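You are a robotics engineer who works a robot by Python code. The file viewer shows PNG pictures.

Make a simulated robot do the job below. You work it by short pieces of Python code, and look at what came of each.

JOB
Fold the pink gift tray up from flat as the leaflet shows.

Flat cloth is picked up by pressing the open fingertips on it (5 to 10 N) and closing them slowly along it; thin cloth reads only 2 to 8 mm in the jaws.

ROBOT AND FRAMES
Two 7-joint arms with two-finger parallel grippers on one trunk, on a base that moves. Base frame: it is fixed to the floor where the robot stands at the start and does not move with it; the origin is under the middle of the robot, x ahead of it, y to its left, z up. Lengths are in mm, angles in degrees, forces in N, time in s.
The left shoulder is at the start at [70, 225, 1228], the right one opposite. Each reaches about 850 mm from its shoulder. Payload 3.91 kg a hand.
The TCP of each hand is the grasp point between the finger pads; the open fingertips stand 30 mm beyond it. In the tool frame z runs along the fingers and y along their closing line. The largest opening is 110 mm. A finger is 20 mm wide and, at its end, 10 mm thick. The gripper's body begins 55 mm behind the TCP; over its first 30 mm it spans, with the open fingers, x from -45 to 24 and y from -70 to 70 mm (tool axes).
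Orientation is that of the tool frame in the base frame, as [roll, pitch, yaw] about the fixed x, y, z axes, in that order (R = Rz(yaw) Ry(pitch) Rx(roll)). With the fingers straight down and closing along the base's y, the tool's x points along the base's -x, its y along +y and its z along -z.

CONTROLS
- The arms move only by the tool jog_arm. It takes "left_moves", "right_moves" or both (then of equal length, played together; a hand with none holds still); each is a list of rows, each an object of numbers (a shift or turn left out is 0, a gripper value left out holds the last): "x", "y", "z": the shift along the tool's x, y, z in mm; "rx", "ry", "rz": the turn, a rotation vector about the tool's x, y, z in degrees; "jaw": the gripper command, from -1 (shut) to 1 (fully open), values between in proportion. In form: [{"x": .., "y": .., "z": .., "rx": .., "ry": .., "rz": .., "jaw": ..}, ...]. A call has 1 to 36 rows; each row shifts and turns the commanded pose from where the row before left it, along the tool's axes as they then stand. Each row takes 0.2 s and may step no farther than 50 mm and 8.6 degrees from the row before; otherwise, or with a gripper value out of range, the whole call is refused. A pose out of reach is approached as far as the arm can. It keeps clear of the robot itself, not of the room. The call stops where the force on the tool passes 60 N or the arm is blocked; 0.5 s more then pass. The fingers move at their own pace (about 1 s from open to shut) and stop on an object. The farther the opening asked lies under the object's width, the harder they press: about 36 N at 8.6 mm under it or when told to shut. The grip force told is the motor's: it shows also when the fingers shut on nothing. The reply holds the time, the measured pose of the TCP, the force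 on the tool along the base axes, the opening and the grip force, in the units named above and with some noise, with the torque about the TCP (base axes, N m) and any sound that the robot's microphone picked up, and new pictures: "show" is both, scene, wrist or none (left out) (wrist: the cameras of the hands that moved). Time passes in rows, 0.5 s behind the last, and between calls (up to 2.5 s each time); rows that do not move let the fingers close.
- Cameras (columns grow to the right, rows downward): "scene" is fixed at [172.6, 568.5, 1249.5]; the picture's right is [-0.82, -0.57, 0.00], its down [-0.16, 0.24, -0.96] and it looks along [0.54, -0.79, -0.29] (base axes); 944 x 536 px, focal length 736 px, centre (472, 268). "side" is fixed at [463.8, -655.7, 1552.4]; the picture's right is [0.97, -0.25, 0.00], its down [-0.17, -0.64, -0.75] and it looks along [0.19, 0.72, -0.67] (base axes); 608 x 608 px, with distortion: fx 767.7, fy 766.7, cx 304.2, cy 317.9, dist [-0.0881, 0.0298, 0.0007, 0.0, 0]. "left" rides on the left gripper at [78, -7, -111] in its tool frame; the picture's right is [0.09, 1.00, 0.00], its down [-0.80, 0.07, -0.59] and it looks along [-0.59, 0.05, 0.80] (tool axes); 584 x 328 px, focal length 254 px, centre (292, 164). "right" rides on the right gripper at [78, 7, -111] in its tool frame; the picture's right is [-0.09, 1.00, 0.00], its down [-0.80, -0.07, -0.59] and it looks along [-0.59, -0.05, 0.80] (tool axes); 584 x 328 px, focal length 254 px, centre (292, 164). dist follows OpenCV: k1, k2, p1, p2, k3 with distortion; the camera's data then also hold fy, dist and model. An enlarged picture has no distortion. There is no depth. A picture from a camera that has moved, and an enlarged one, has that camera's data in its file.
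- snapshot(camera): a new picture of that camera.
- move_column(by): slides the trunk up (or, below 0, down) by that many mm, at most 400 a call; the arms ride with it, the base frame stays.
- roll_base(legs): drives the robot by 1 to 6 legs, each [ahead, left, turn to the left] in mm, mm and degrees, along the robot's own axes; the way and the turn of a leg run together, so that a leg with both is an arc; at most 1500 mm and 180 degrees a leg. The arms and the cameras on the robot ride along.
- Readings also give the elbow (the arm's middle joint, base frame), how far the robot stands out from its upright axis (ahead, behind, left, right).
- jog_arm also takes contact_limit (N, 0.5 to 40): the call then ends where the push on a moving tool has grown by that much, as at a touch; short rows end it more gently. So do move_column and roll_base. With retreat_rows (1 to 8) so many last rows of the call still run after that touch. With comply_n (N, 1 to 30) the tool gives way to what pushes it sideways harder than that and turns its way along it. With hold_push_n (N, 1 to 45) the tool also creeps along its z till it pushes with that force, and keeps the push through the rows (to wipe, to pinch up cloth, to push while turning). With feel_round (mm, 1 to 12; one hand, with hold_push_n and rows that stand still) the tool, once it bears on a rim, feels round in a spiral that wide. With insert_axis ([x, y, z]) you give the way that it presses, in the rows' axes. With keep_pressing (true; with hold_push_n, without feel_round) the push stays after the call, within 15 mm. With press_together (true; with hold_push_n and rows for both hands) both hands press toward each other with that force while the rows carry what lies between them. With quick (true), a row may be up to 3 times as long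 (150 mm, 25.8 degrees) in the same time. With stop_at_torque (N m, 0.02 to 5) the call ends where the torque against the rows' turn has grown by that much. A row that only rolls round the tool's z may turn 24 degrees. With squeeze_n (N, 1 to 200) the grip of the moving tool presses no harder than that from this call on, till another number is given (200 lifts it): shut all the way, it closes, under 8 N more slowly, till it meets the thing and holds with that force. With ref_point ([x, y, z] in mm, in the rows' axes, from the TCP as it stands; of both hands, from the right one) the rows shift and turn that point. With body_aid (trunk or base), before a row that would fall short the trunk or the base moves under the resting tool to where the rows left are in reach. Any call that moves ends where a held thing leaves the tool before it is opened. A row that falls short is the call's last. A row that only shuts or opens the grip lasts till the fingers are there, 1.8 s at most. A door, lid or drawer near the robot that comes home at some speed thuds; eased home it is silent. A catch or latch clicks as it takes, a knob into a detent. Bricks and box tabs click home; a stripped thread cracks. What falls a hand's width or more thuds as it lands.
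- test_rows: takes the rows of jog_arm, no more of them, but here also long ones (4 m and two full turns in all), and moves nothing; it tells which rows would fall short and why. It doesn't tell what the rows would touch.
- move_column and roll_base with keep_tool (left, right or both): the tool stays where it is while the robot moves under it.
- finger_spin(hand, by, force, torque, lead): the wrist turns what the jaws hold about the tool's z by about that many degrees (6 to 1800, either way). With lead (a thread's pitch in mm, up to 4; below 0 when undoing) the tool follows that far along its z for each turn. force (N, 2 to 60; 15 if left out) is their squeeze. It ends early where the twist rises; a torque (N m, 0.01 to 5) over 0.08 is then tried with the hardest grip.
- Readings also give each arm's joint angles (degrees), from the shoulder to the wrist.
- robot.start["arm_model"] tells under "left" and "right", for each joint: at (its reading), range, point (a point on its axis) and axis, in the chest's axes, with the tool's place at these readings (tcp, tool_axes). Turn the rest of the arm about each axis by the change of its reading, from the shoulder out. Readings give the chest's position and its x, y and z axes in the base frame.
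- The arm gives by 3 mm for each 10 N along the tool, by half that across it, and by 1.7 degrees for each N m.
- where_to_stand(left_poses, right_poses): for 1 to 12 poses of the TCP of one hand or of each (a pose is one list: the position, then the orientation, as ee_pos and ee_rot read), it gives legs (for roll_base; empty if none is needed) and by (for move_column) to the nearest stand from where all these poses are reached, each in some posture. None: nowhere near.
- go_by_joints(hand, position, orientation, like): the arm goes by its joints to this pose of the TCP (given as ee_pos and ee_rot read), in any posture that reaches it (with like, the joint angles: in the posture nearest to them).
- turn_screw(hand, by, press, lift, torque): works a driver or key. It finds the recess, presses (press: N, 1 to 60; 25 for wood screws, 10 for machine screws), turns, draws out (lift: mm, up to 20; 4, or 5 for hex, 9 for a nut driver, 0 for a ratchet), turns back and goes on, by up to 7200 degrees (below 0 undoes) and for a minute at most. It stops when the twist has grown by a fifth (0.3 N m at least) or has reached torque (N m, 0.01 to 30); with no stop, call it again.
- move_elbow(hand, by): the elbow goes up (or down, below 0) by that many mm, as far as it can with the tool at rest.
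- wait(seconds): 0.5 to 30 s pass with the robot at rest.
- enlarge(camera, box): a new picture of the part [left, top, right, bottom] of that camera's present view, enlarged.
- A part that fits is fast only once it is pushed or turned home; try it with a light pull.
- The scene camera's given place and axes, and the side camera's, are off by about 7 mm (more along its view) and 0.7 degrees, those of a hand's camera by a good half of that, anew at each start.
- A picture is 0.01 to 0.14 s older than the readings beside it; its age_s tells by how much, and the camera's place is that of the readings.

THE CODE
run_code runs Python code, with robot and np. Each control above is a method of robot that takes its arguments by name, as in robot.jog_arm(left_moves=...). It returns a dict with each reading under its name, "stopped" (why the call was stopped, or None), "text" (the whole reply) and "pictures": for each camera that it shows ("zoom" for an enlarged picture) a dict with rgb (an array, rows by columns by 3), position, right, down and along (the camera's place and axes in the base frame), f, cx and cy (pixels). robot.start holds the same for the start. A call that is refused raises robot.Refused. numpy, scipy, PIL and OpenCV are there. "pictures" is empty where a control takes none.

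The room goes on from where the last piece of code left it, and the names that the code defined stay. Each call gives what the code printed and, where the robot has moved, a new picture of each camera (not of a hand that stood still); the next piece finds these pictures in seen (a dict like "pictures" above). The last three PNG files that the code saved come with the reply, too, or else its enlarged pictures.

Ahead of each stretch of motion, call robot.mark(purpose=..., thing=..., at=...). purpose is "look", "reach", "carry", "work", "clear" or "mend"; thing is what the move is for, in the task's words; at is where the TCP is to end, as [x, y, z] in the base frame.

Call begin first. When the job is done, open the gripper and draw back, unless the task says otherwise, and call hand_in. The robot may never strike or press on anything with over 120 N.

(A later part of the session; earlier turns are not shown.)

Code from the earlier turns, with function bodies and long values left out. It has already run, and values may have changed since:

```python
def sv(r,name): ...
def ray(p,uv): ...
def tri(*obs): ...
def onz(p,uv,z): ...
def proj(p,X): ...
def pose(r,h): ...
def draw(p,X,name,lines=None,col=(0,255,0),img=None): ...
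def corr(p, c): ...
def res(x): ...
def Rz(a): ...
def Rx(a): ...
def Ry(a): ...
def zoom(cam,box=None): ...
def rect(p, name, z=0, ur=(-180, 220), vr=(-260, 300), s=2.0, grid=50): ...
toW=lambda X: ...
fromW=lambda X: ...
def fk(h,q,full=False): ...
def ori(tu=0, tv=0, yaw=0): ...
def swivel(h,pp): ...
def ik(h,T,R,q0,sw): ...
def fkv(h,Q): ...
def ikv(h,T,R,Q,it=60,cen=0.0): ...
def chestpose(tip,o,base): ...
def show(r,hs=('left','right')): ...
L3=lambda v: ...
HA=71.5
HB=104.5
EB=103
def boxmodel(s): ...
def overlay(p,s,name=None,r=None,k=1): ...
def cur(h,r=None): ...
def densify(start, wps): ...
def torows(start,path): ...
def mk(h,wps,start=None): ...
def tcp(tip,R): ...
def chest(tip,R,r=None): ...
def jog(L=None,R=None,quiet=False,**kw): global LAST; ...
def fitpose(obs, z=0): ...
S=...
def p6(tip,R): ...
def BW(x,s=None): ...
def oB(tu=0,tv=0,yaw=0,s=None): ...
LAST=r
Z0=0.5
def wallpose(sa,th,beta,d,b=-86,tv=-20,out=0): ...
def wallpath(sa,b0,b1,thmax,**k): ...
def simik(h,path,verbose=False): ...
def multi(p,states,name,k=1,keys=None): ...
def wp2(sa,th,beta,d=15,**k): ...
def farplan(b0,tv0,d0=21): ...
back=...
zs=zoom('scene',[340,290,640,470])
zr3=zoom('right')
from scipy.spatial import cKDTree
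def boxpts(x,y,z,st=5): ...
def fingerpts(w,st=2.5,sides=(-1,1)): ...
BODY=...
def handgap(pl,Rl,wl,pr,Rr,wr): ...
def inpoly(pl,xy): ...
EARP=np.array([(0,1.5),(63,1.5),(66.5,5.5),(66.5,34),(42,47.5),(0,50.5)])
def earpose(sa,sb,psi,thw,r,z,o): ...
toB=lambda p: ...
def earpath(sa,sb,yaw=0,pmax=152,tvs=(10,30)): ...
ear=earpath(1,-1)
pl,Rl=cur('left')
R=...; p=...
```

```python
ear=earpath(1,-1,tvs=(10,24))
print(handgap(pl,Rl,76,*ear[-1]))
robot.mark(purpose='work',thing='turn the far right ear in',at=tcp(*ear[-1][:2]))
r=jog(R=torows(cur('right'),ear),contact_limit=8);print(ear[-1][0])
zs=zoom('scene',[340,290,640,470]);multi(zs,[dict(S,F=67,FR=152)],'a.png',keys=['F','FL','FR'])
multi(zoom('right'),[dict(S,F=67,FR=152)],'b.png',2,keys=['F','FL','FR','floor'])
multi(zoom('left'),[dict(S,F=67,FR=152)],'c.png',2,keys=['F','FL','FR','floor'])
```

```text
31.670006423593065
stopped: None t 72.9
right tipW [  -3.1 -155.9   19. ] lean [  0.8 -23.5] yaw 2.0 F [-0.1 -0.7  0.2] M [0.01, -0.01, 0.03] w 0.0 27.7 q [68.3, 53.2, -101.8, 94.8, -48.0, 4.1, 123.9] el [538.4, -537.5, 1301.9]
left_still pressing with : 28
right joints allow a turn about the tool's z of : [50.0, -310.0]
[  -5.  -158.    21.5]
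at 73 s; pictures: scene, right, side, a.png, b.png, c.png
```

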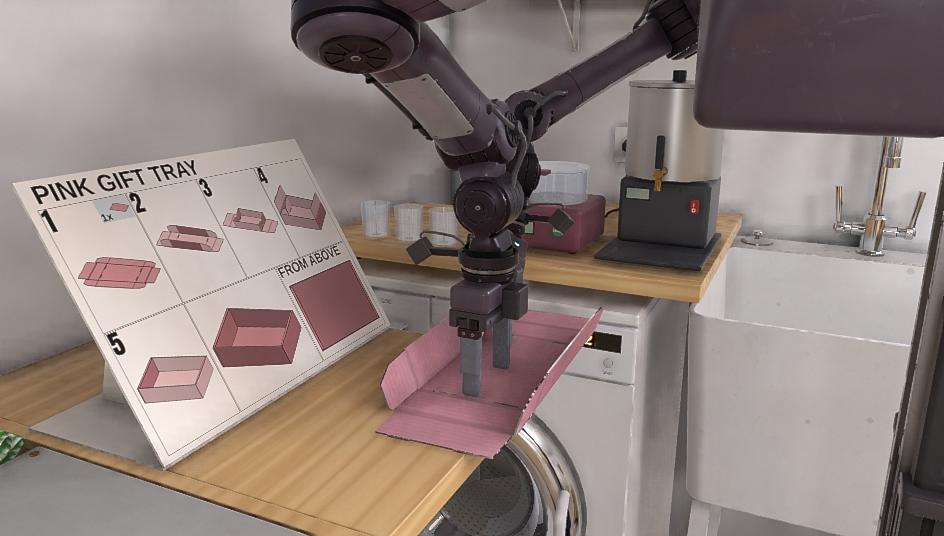

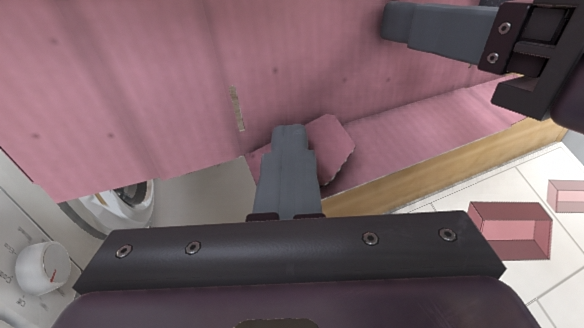

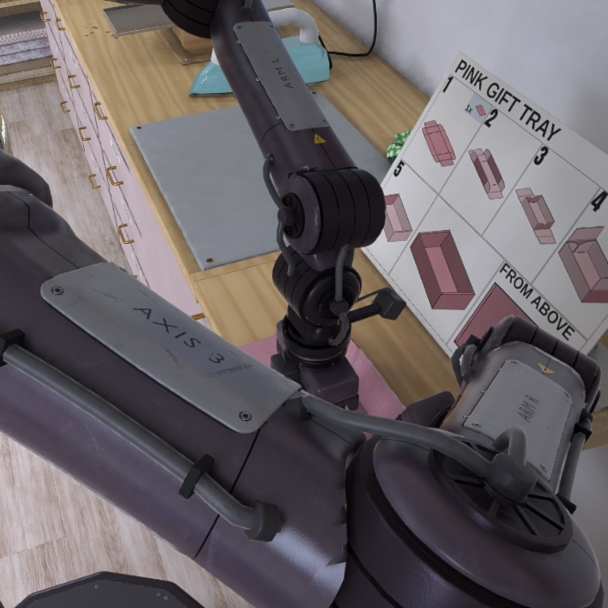

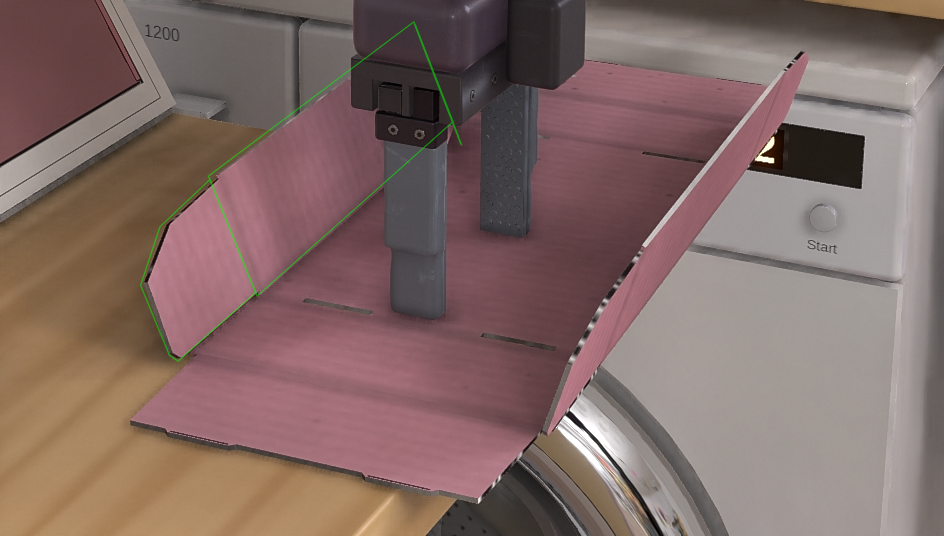

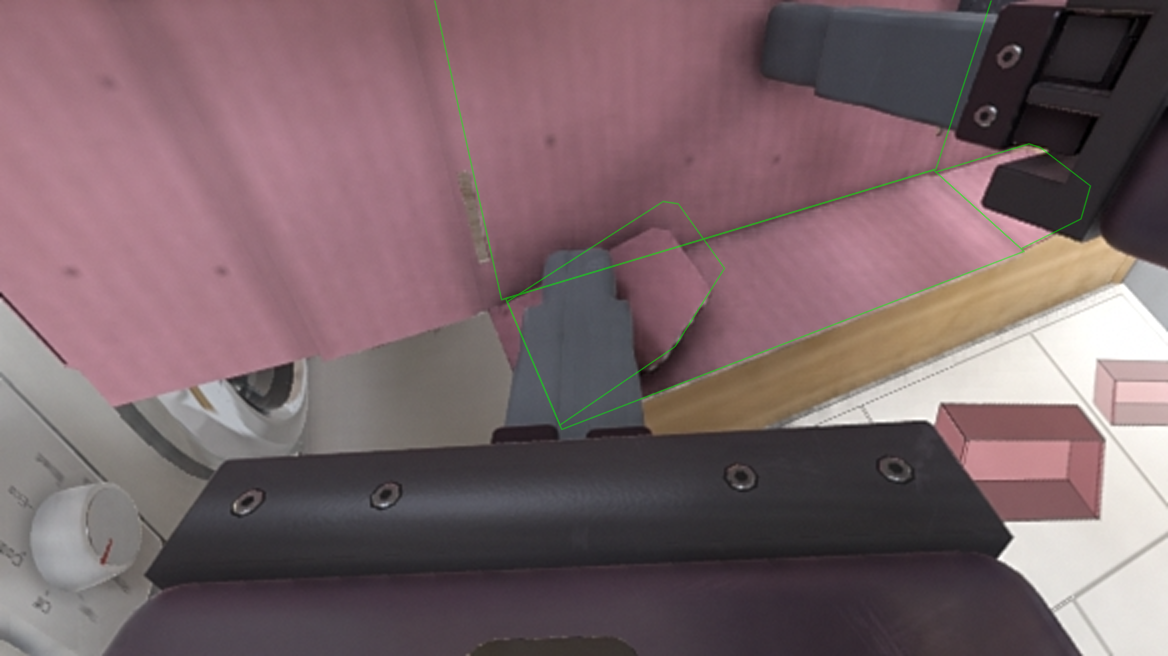

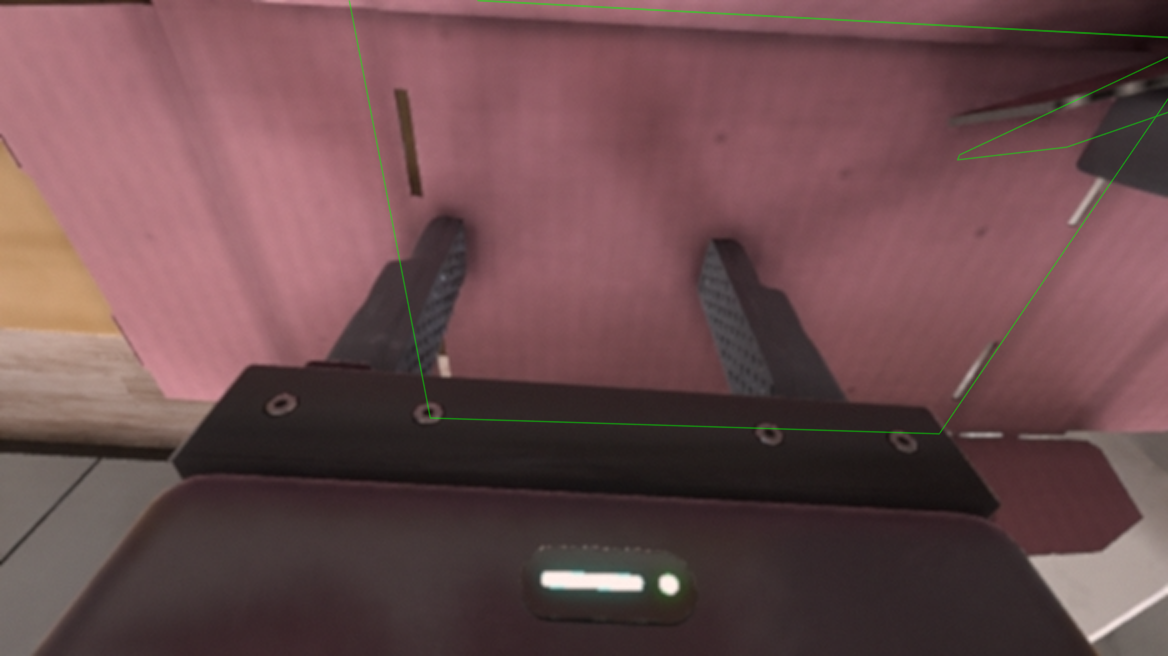

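```python
ear=earpath(-1,-1,tvs=(10,24),pmax=156)
st=cur('right')
app=densify(st,[(BW([44,-96,23]),oB(0,-23),0,20),(BW([35,-116,25]),oB(0,-21),0,24),(BW([12,-140,30]),oB(0,-18),0,35),(BW([-50,-160,54]),oB(0,-13),0,36),(BW([-84,-162,57]),oB(0,-11),0,36),(BW([-104,-155,48]),oB(0,-10),0,25),(BW([-105,-143,28]),oB(0,-10),0,14)])
print(simik('right',app+ear),min(handgap(pl,Rl,76,*e) for e in ear))
robot.mark(purpose='reach',thing='near right ear of the tray',at=tcp(*app[-1][:2]))
r=jog(R=torows(st,app));print(app[-1][0])
multi(zoom('right'),[dict(S,FR=80),dict(S,FR=65)],'b.png',2,keys=['F','FL','FR','floor','N','NR'])
robot.mark(purpose='work',thing='turn the near right ear in',at=tcp(*ear[-1][:2]))
r=jog(R=torows(cur('right'),ear));print(ear[-1][0])
zs=zoom('scene',[340,290,640,470]);multi(zs,[dict(S,N=68,NR=156,FR=80)],'a.png',keys=['F','FL','FR','N','NR'])
multi(zoom('left'),[dict(S,N=68,NR=156,FR=80)],'c.png',2,keys=['F','FL','FR','floor','N','NR'])
```

```text
max err 0.0 min margin 18 32.15985354906153
stopped: None t 75.3
right tipW [-159.7 -227.5   27.4] lean [  0.5 -10.2] yaw 2.4 F [ 0.1 -0.1 -0.3] M [0.0, 0.01, 0.01] w 0.0 27.8 q [66.9, 75.8, -109.7, 123.9, -49.4, -18.5, 124.1] el [448.0, -607.0, 1335.2]
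left_still pressing with : 28
right joints allow a turn about the tool's z of : [50.0, -300.0]
[-159.8 -226.1   28. ]
stopped: None t 78.0
right tipW [-111.8 -159.6   22.4] lean [  0.9 -23.9] yaw 2.6 F [ 0.2 -1.1  0.2] M [-0.03, -0.02, -0.01] w 0.0 28.1 q [63.3, 67.4, -104.8, 115.0, -42.3, -5.6, 123.1] el [482.6, -586.0, 1312.5]
left_still pressing with : 28
right joints allow a turn about the tool's z of : [50.0, -300.0]
[-111.7 -160.1   21.5]
at 78 s; pictures: scene, right, side, b.png, a.png, c.png
```

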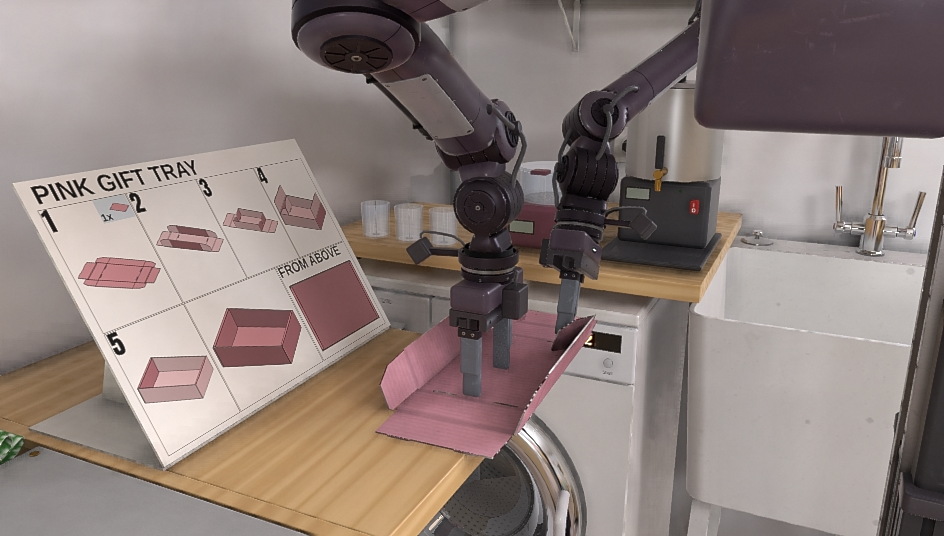

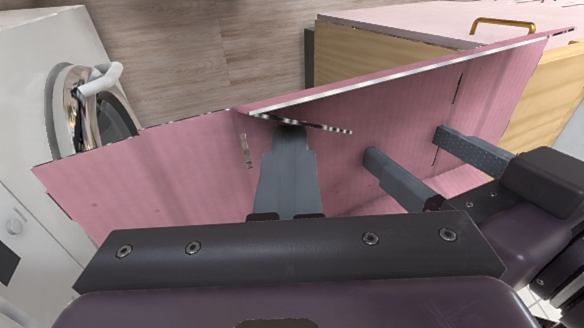

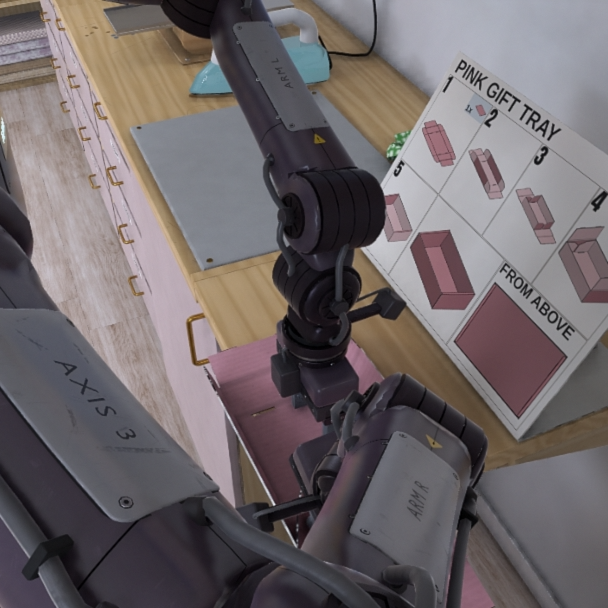

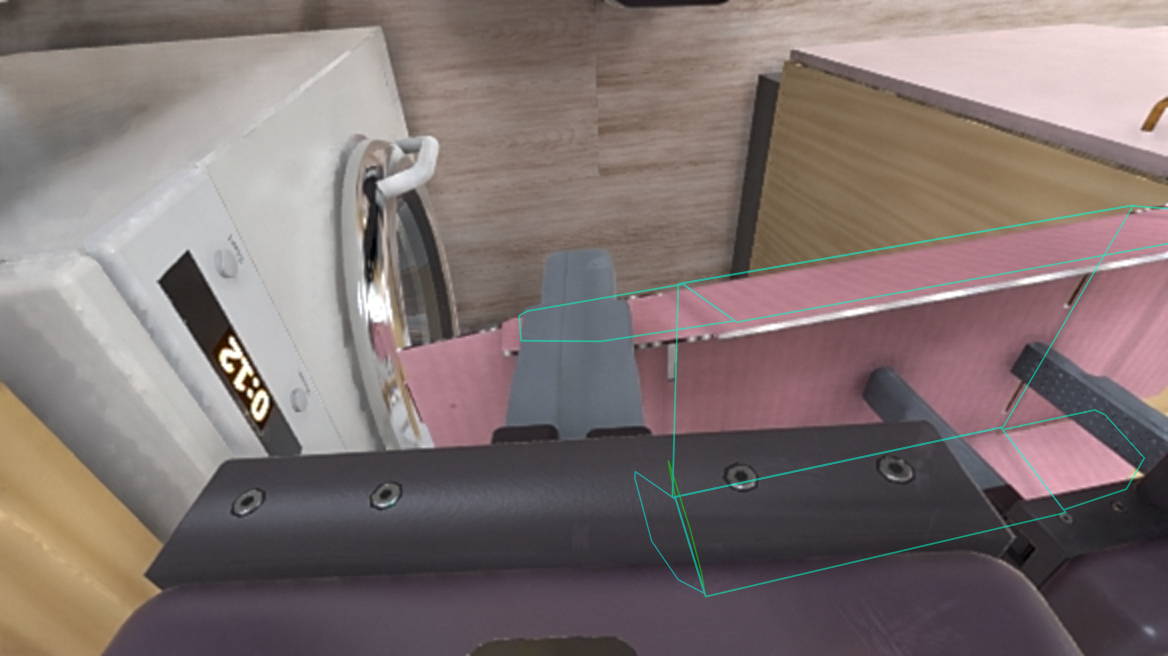

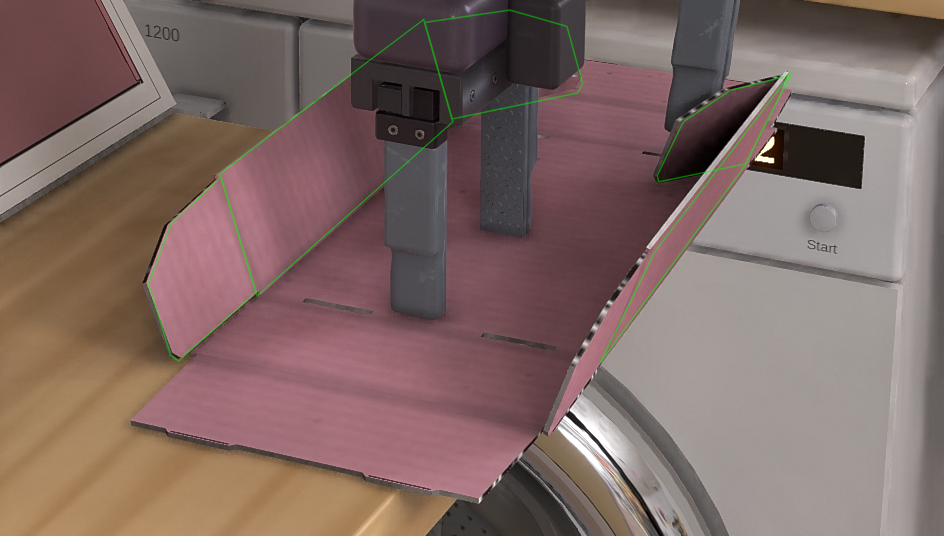

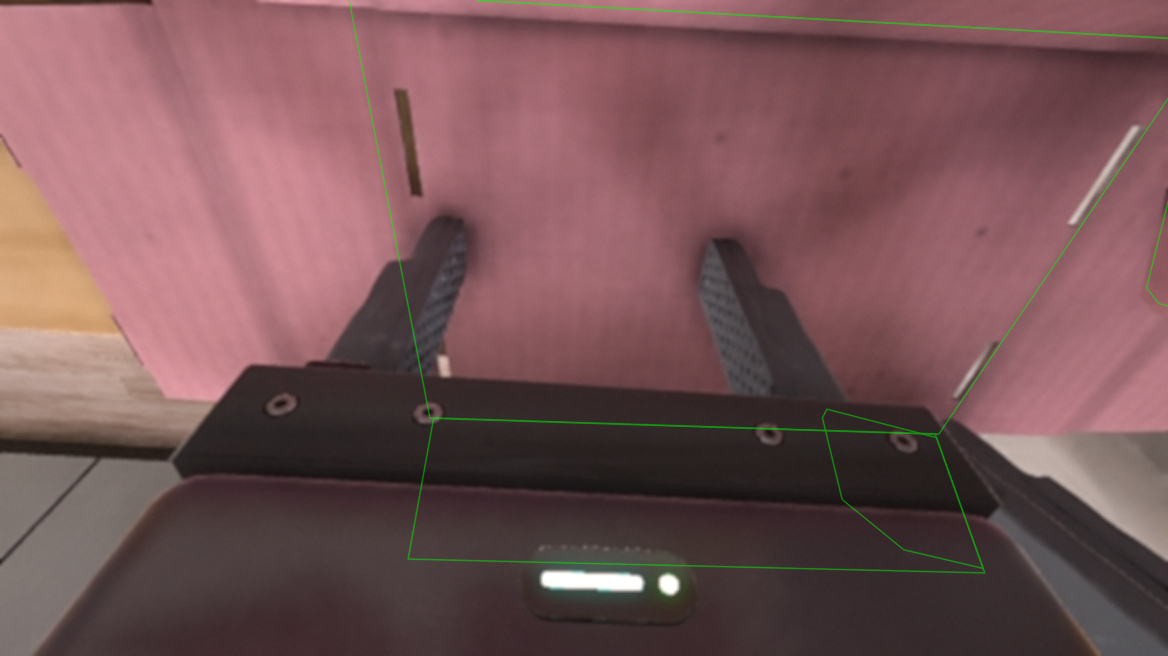

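```python
st=cur('right')
back=densify(st,[(BW([-44,-96,23]),oB(0,-23),0,20),(BW([-38,-116,27]),oB(0,-21),0,24),(BW([-36,-138,40]),oB(0,-18),0,28),(BW([-32,-148,60]),oB(0,-16),0,28),(BW([-26,-146,72]),oB(0,-15),0,28)])
robot.mark(purpose='clear',thing='near right ear of the tray',at=tcp(*back[-1][:2]))
r=jog(R=torows(st,back));print(back[-1][0])
ss=[dict(S,N=70,F=70,NR=a,FR=a) for a in(80,60,40)]
zs=zoom('scene',[400,270,640,410]);multi(zs,ss,'a.png',keys=['F','FR','N','NR'])
zr4=zoom('right');multi(zr4,ss,'b.png',2,keys=['F','FR','N','NR','floor'])
```

```text
stopped: None t 79.7
right tipW [ -80.1 -225.5   71.2] lean [  0.8 -14.7] yaw 1.8 F [1.3 0.  0.4] M [-0.02, -0.01, 0.01] w 0.0 27.7 q [73.3, 71.7, -102.0, 116.0, -57.9, -4.6, 126.1] el [473.7, -595.8, 1343.0]
left_still pressing with : 28
right joints allow a turn about the tool's z of : [40.0, -300.0]
[ -80.7 -225.9   72. ]
at 80 s; pictures: scene, right, side, a.png, b.png
```

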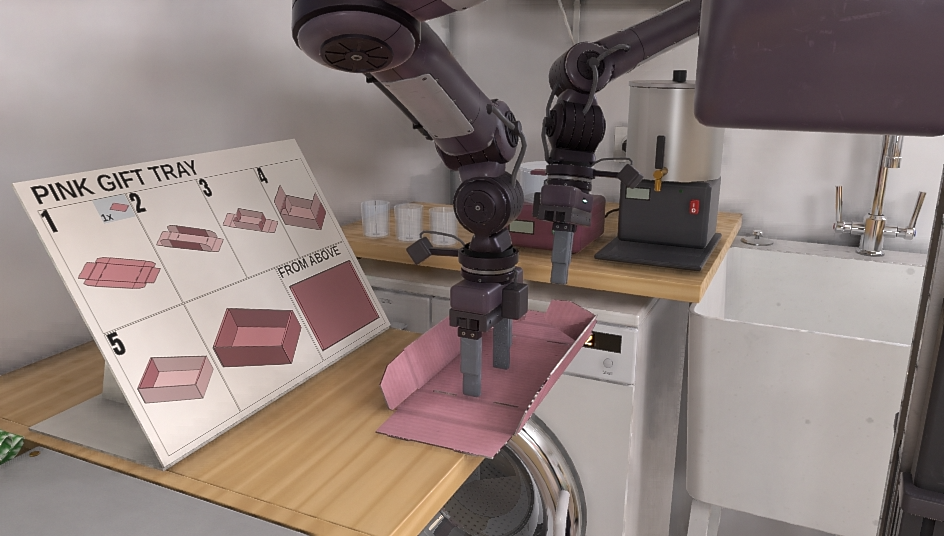

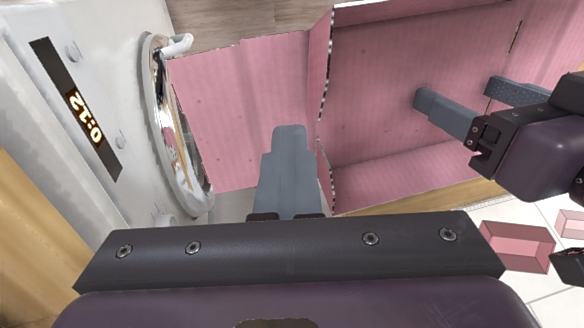

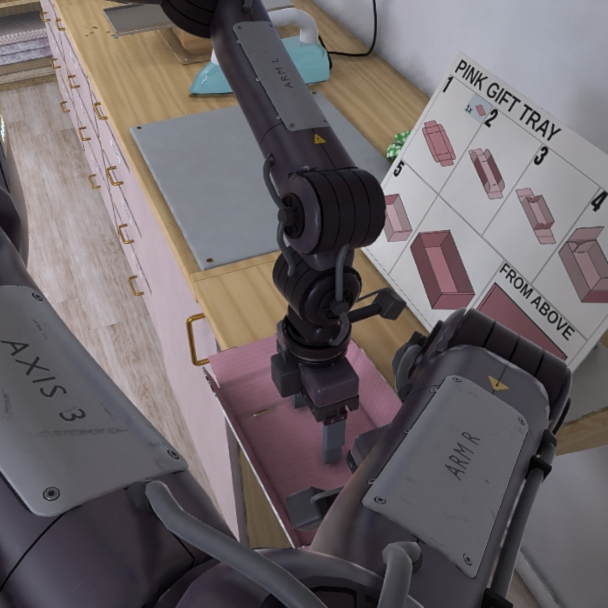

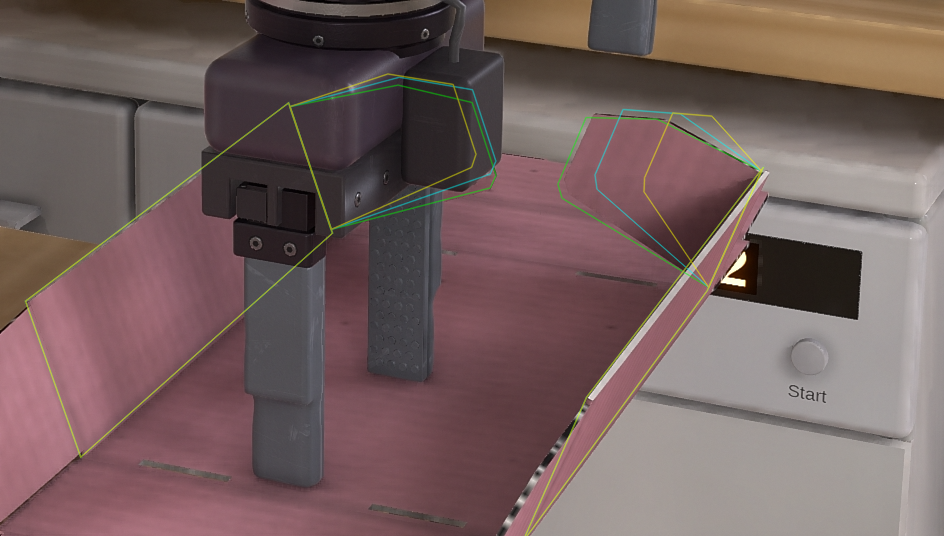

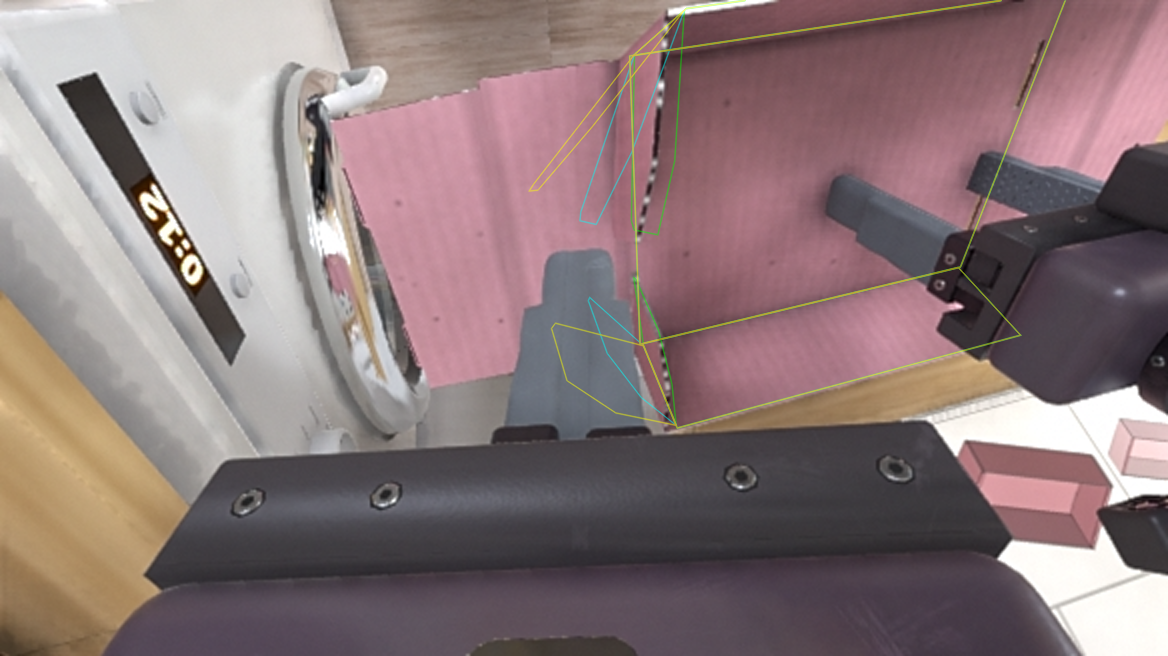

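```python
S.update(N=69,F=69,NR=80,FR=81)
def earpath(sa,sb,yaw=0,pmax=156,tvs=(10,24)):
    return [earpose(sa,sb,ps,np.interp(ps,[0,45,90,150],[69,76,72,68]),np.interp(ps,[0,90],[38,33]),np.interp(ps,[0,100,150],[25,28,21]),(0,sb*np.interp(ps,[10,120],tvs),yaw)) for ps in np.linspace(0,pmax,12)]
oL=lambda tu=0,tv=0:oB(tu,tv,180)
sl=cur('left');sr=cur('right');print(toB(sl[0]))
pL=densify(sl,[(BW([4,48,12]),oL(),None,12),(BW([6,58,24]),oL(0,1),0,20),(BW([12,100,34]),oL(0,5),0,26),(BW([50,152,55]),oL(0,9),0,36),(BW([86,161,58]),oL(0,10),0,38),(BW([106,155,48]),oL(0,10),0,25),(BW([108,143,28]),oL(0,10),0,14)])
pR=[(sr[0],sr[1],0)]*2+densify(sr,[(BW([-20,-132,74]),oB(0,-14),0,18),(BW([-6,-84,72]),oB(0,-12),0,26),(BW([3,-45,45]),oB(0,-10),0,25),(BW([5,-33,7]),oB(0,-10),0,14)])
def pad(a,b):
    n=max(len(a),len(b));return a+[a[-1]]*(n-len(a)),b+[b[-1]]*(n-len(b))
pL,pR=pad(pL,pR)
print([round(handgap(a[0],a[1],40,b[0],b[1],0)) for a,b in zip(pL,pR)])
e1=earpath(1,1,180);e2=earpath(-1,1,180)
print([round(handgap(*a,*pR[-1])) for a in e1+e2]);print(simik('left',pL+e1),simik('right',pR))
print(robot.test_rows(left_moves=torows(sl,pL),right_moves=torows(sr,pR))['text'])
```

```text
[ 4.4 45.3 -0.3]
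[84, 84, 80, 79, 76, 81, 88, 104, 103, 96, 90]
[83, 82, 80, 77, 74, 70, 64, 61, 57, 50, 42, 34, 89, 87, 84, 79, 76, 71, 65, 61, 57, 50, 42, 36]
max err 0.0 min margin 19 max err 0.0 min margin 23
every row is in reach
at 80 s; pictures: scene, side
```

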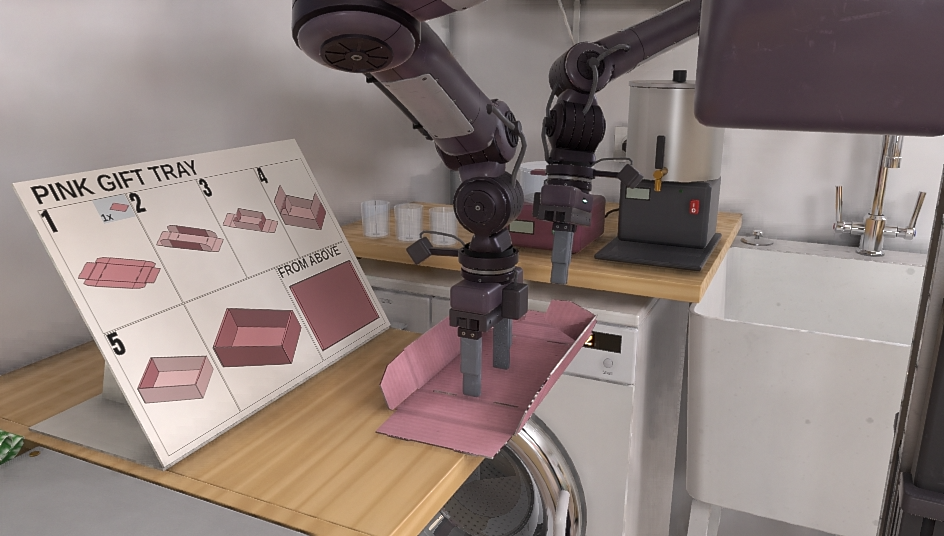

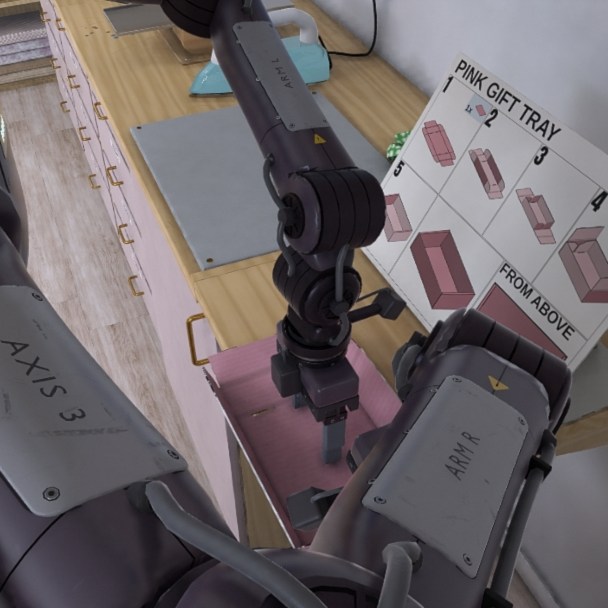

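```python
robot.mark(purpose='reach',thing='far left ear, while the right hand takes over holding the floor',at=tcp(*pL[-1][:2]))
r=jog(L=mk('left',[(sl[0]+[0,0,10],oL(),None,10),(sl[0]+[0,2,24],oL(),None,15)]),R=mk('right',[(BW([-20,-130,75]),oB(0,-14),0,10)]))
sl=cur('left');sr=cur('right')
pL=densify(sl,[(BW([6,60,28]),oL(0,1),0,20),(BW([12,100,36]),oL(0,5),0,26),(BW([50,152,55]),oL(0,9),0,36),(BW([86,161,58]),oL(0,10),0,38),(BW([106,155,48]),oL(0,10),0,25),(BW([108,143,28]),oL(0,10),0,14)])
pR=densify(sr,[(BW([-6,-84,73]),oB(0,-12),0,18),(BW([3,-45,45]),oB(0,-10),0,20),(BW([5,-33,6]),oB(0,-10),0,13)])
pL,pR=pad(pL,pR);print(min(handgap(a[0],a[1],40,b[0],b[1],0) for a,b in zip(pL,pR)))
r=jog(L=torows(sl,pL),R=torows(sr,pR));print(pL[-1][0],pR[-1][0])
robot.mark(purpose='work',thing='hold the tray floor down',at=tcp(BW([5,-33,2]),oB(0,-10)))
r=jog(R=[{'x':0}]*8,hold_push_n=25,keep_pressing=True)
overlay(zoom('scene',[340,280,640,470]),S,'a.png',LAST)
zr5=zoom('right');R_R5=LAST;overlay(zr5,S,'b.png',LAST,2);
```

```text
stopped: None t 81.2
left tipW [-58.9 -31.   14.4] lean [ 0.2 -0.3] yaw -177.8 F [-0.5  0.7  0.4] M [-0.01, 0.0, 0.02] w 75.9 0.0 q [76.1, 1.8, -112.5, 85.1, -66.2, -12.0, -2.3] el [573.4, 139.2, 1300.0]
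right tipW [ -75.7 -210.3   77.2] lean [  0.7 -14.4] yaw 2.4 F [-0.1  0.8  0.5] M [0.02, -0.0, -0.01] w 0.0 28.0 q [73.6, 69.4, -101.1, 117.1, -59.2, -5.9, 129.0] el [484.0, -590.0, 1342.2]
left joints allow a turn about the tool's z of : [190.0, -180.0]
right joints allow a turn about the tool's z of : [40.0, -310.0]
64.35165515054457
stopped: None t 84.2
left tipW [43.  70.9 27.1] lean [-0.1 10.1] yaw -177.6 F [ 0.2 -0.   0.1] M [-0.01, 0.03, 0.01] w 0.0 25.7 q [80.3, 24.7, -112.8, 86.6, -53.4, -3.1, -24.8] el [541.6, 255.4, 1325.9]
right tipW [ -54.2 -111.8    5.1] lean [ 0.2 -9.9] yaw 2.3 F [-0.4 -0.7  0.5] M [0.02, -0.01, 0.01] w 0.0 28.6 q [67.4, 44.5, -104.0, 104.5, -55.7, -17.0, 139.7] el [565.7, -504.1, 1285.4]
left joints allow a turn about the tool's z of : [170.0, -220.0]
right joints allow a turn about the tool's z of : [40.0, -330.0]
[41.7 68.2 28. ] [ -54.2 -111.8    6. ]
stopped: None t 86.0
right tipW [ -54.6 -110.1    0.2] lean [ 0.1 -9.8] yaw 2.5 F [-3.5 -4.9 25.5] M [-0.19, 0.14, 0.05] w 0.0 28.2 q [66.7, 43.6, -103.9, 103.0, -55.4, -17.0, 139.1] el [567.7, -498.8, 1284.8]
left_mean force : [-0.15, -0.01, -0.01]
right_mean force : [-1.53, -4.45, 19.39]
right_still pressing with : 25
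right joints allow a turn about the tool's z of : [40.0, -330.0]
at 86 s; pictures: scene, right, left, side, a.png, b.png
```

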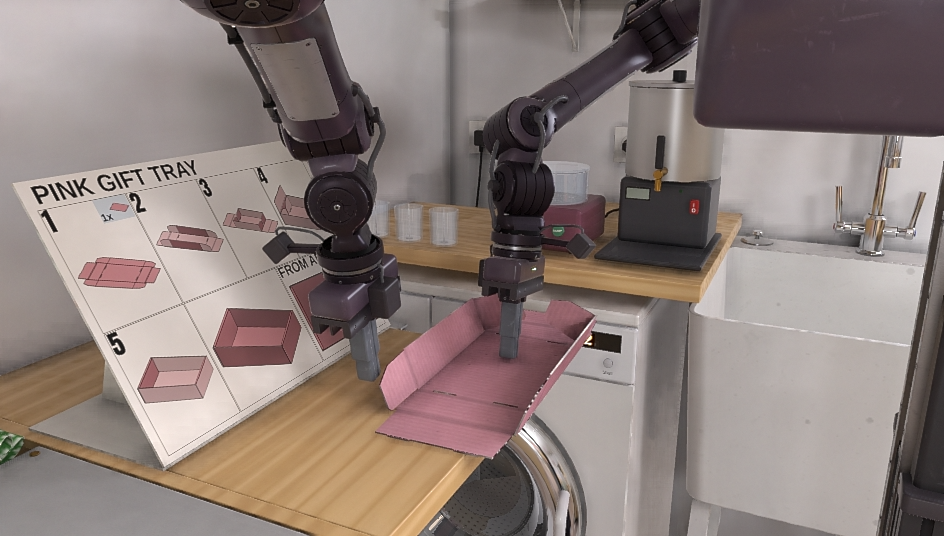

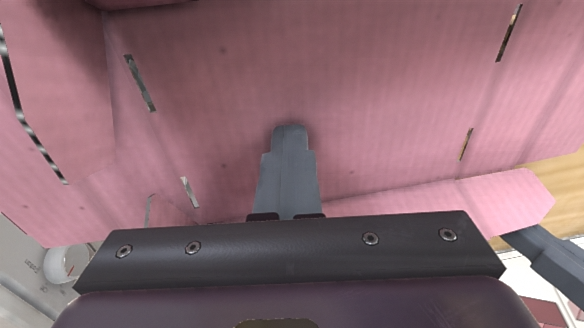

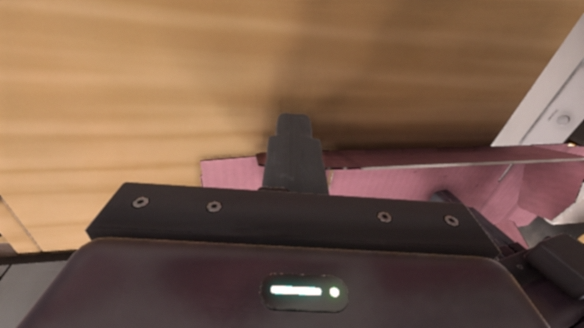

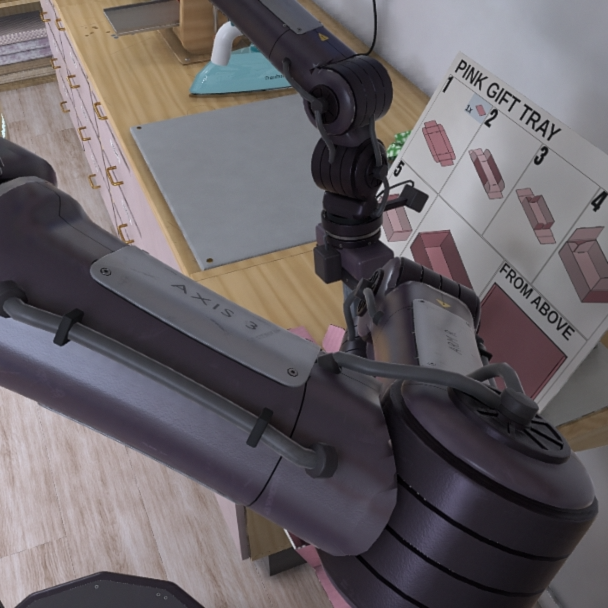

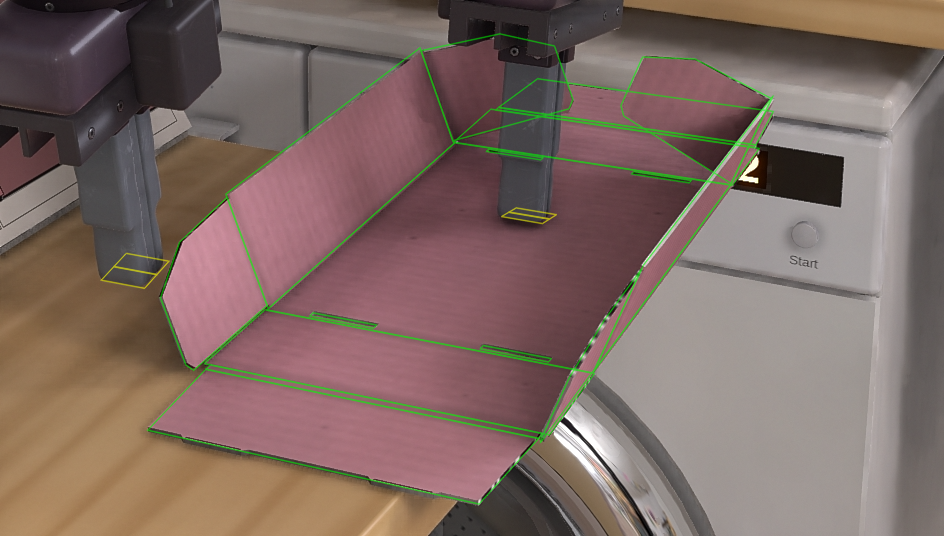

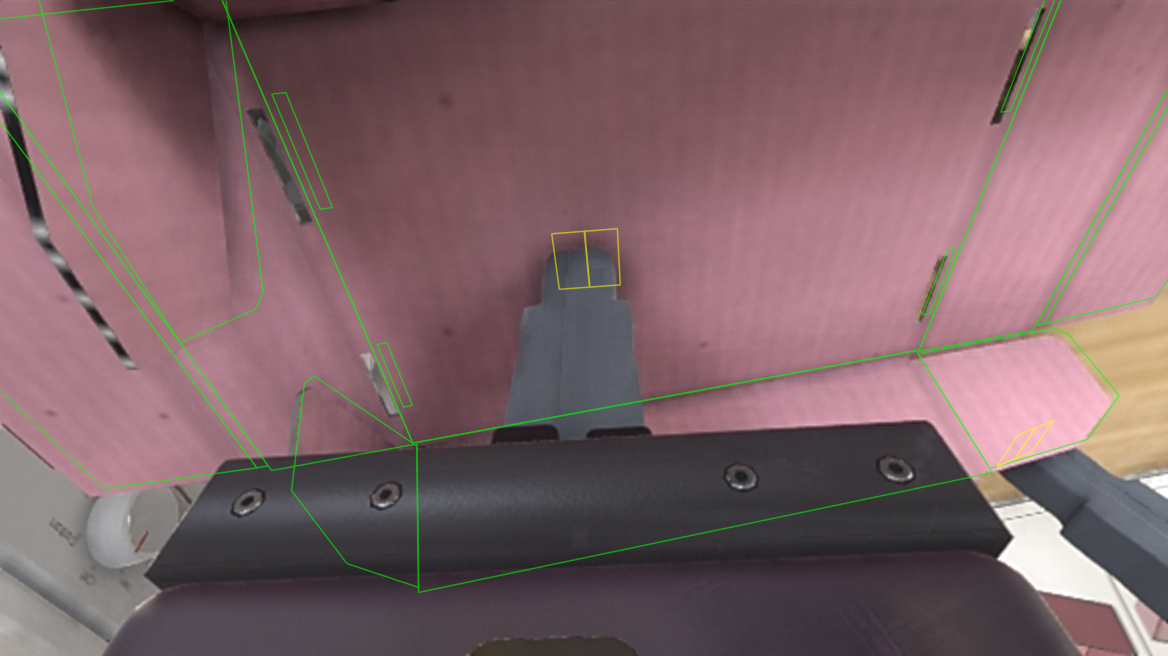

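```python
robot.mark(purpose='work',thing='turn the far left ear in',at=tcp(*e1[-1][:2]))
r=jog(L=torows(cur('left'),e1));print(e1[-1][0])
multi(zoom('scene',[340,280,640,470]),[dict(S,FL=156)],'a.png',keys=['F','FL'])
st=cur('left')
app=densify(st,[(BW([44,96,23]),oL(0,23),0,20),(BW([35,116,25]),oL(0,21),0,24),(BW([12,140,30]),oL(0,18),0,35),(BW([-50,160,54]),oL(0,13),0,36),(BW([-86,162,57]),oL(0,11),0,37),(BW([-106,155,48]),oL(0,10),0,25),(BW([-108,143,28]),oL(0,10),0,14)])
if not r['stopped']:
    robot.mark(purpose='reach',thing='near left ear of the tray',at=tcp(*app[-1][:2]))
    r=jog(L=torows(st,app));print(app[-1][0])
    overlay(zoom('scene',[340,280,640,470]),dict(S,FL=80),'b.png',LAST)
```

```text
stopped: None t 89.4
left tipW [-12.6   2.6  19.6] lean [-1.3 23.8] yaw -177.7 F [-0.3  0.1  0.1] M [-0.01, -0.02, 0.01] w 0.0 25.5 q [73.4, 28.1, -111.2, 95.3, -39.3, -8.1, -25.2] el [526.6, 273.3, 1292.1]
right_still pressing with : 25
left joints allow a turn about the tool's z of : [170.0, -240.0]
[-9.8  2.  21.5]
stopped: None t 91.6
left tipW [-171.3   58.5   29.7] lean [-0.7 10.3] yaw -177.8 F [ 0.3 -0.1  0.4] M [0.03, 0.02, 0.0] w 0.0 25.6 q [72.6, 29.3, -116.5, 121.2, -54.7, -31.2, -2.9] el [523.7, 273.1, 1290.3]
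right_still pressing with : 25
left joints allow a turn about the tool's z of : [190.0, -190.0]
[-174.2   59.6   28. ]
at 92 s; pictures: scene, left, side, a.png, b.png
```

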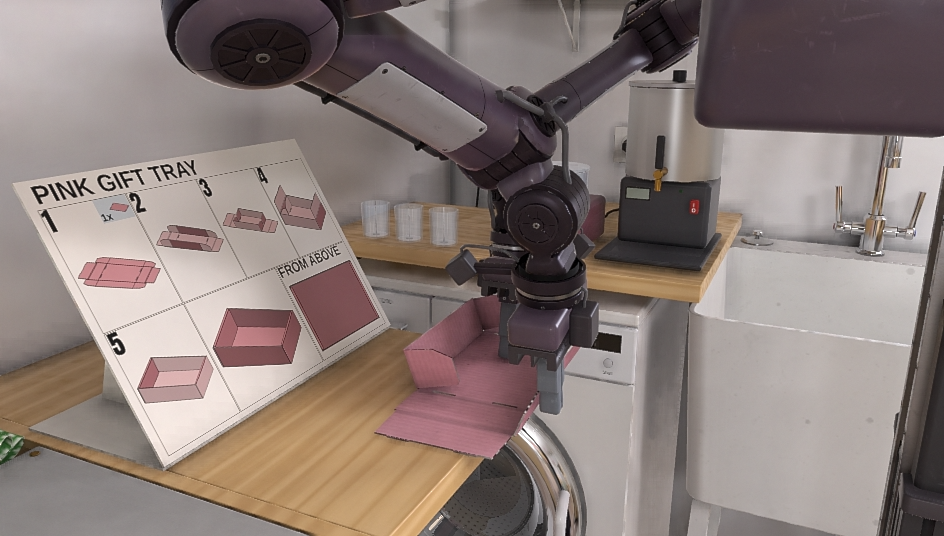

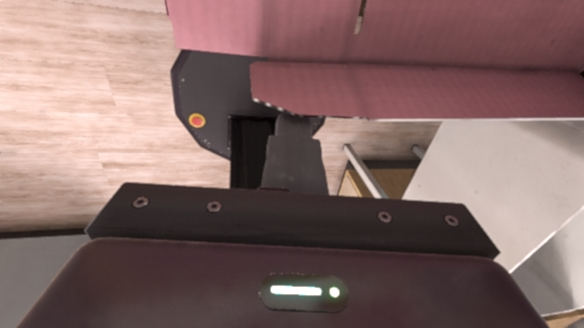

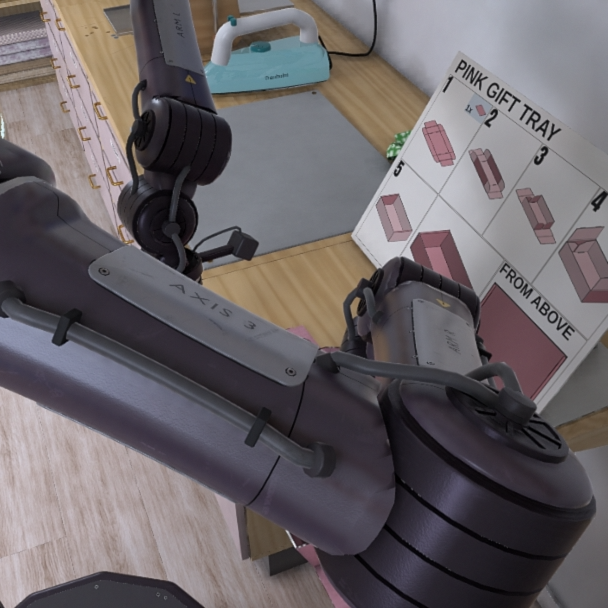

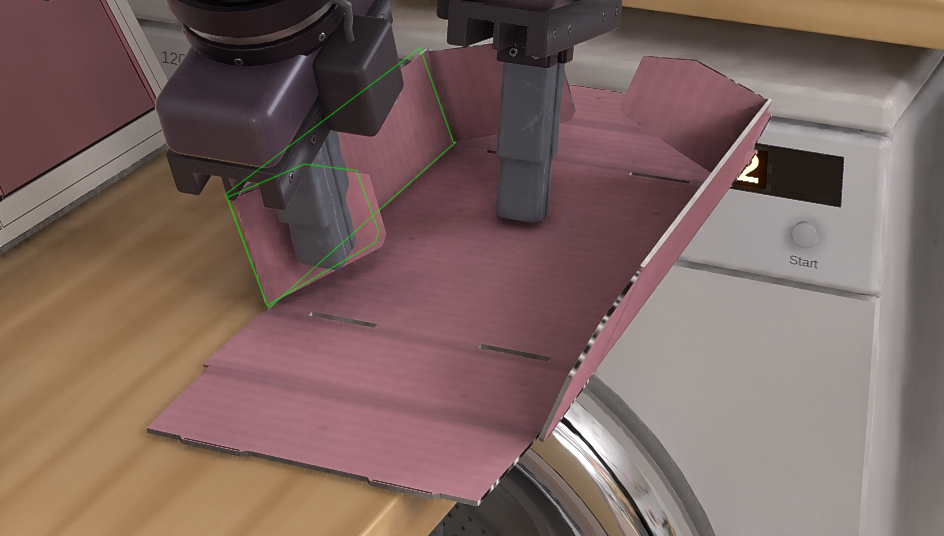

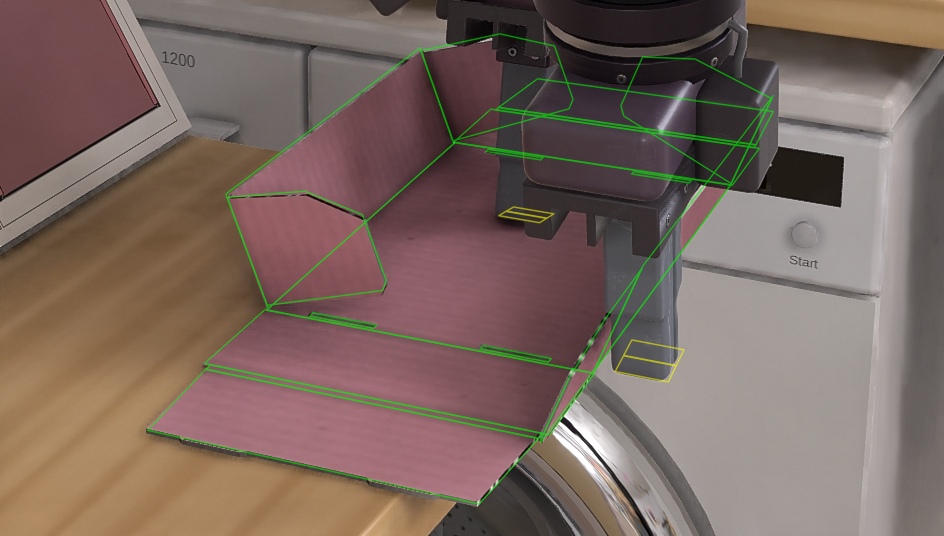

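```python
S['FL']=80
robot.mark(purpose='work',thing='turn the near left ear in',at=tcp(*e2[-1][:2]))
r=jog(L=torows(cur('left'),e2));print(e2[-1][0])
multi(zoom('scene',[340,280,640,470]),[dict(S,NL=156)],'a.png',keys=['N','NL'])
multi(zoom('left'),[dict(S,NL=156)],'b.png',2,keys=['N','NL','floor'])
def flappose(sb,th,r,a,o,w=0,gap=0):
    t=np.radians(th);e=np.array([0,sb*np.cos(t),np.sin(t)]);n=np.array([0,sb*np.sin(t),-np.cos(t)])
    o0=np.array([0,sb*HB,0]);R=ori(*o);F=fingerpts(w,1.5)@R.T
    c=o0+r*e+[a,0,0];X=F+c-o0;l=X@e
    m=(l>0)&(l<108)&(np.abs(X[:,0])<np.interp(l,[0,52.5,53,108],[72.3,72.3,69.5,66]))
    i=np.argmin(X[m]@n);g=(X[m]@n)[i]-1.5-gap;c=c-n*g
    Bd=BODY@R.T+c-o0;lb=Bd@e;dd=np.linalg.norm(np.c_[np.maximum(0,np.abs(Bd[:,0])-70),np.maximum(0,lb-110),Bd@n],axis=1).min()
    return (BW(c),oB(*o),w),(round(l[m][i]),round((F+c)[:,0].max()),round(dd))
fl=[flappose(1,th,np.interp(th,[0,90],[30,27]),np.interp(th,[0,30,70],[-66,-66,-60]),(np.interp(th,[35,90],[-28,-15]),np.interp(th,[0,70],[15,24]),180)) for th in [-8,4,16,28,40,52,64,76,86,93]]
for (p,R,w),i in fl: print(toB(p),i,round(handgap(p,R,0,*cur('right'),0)))
fl=[f[0] for f in fl]
st=cur('left')
app=densify(st,[(BW([-44,96,23]),oL(0,23),0,20),(BW([-41,116,25]),oL(-3,21),0,24),(BW([-52,136,24]),oL(-9,19),0,26),(BW([-82,141,18]),oL(-19,16),0,18),(BW([-93,139,-4]),oL(-25,15),0,13),(BW([-88,136,-24]),oL(-28,15),0,12),(BW([-78,135,-38]),oL(-28,15),0,12),(fl[0][0],fl[0][1],0,13)])
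print(len(app),simik('left',app+fl));print(robot.test_rows(left_moves=torows(st,app+fl))['text'])
```

```text
stopped: None t 94.5
left tipW [-117.6   -2.8   20.1] lean [-0.8 23.5] yaw -177.4 F [ 0.9  0.4 -1. ] M [0.01, 0.03, -0.01] w 0.0 25.3 q [69.7, 31.0, -114.0, 111.5, -37.7, -22.5, -19.4] el [510.6, 281.5, 1279.0]
right_still pressing with : 25
left joints allow a turn about the tool's z of : [170.0, -240.0]
[-117.6   -2.3   21.5]
[-66.  128.8 -42.8] (44, -56, 43) 102
[-66.  136.9 -34.6] (27, -56, 32) 105
[-66.  142.9 -27. ] (35, -56, 20) 109
[-66.  146.4 -16.9] (40, -56, 13) 111
[-64.5 148.2  -7.5] (52, -54, 9) 112
[-62.7 143.6   5.3] (59, -52, 6) 108
[-60.9 134.8  16.2] (72, -50, 7) 101
[-60.  122.9  23.7] (61, -49, 10) 91
[-60.  117.5  26.3] (33, -49, 14) 85
[-60.  113.7  27.5] (29, -49, 19) 81
14 max err 0.0 min margin 10
every row is in reach
at 95 s; pictures: scene, left, side, a.png, b.png
```

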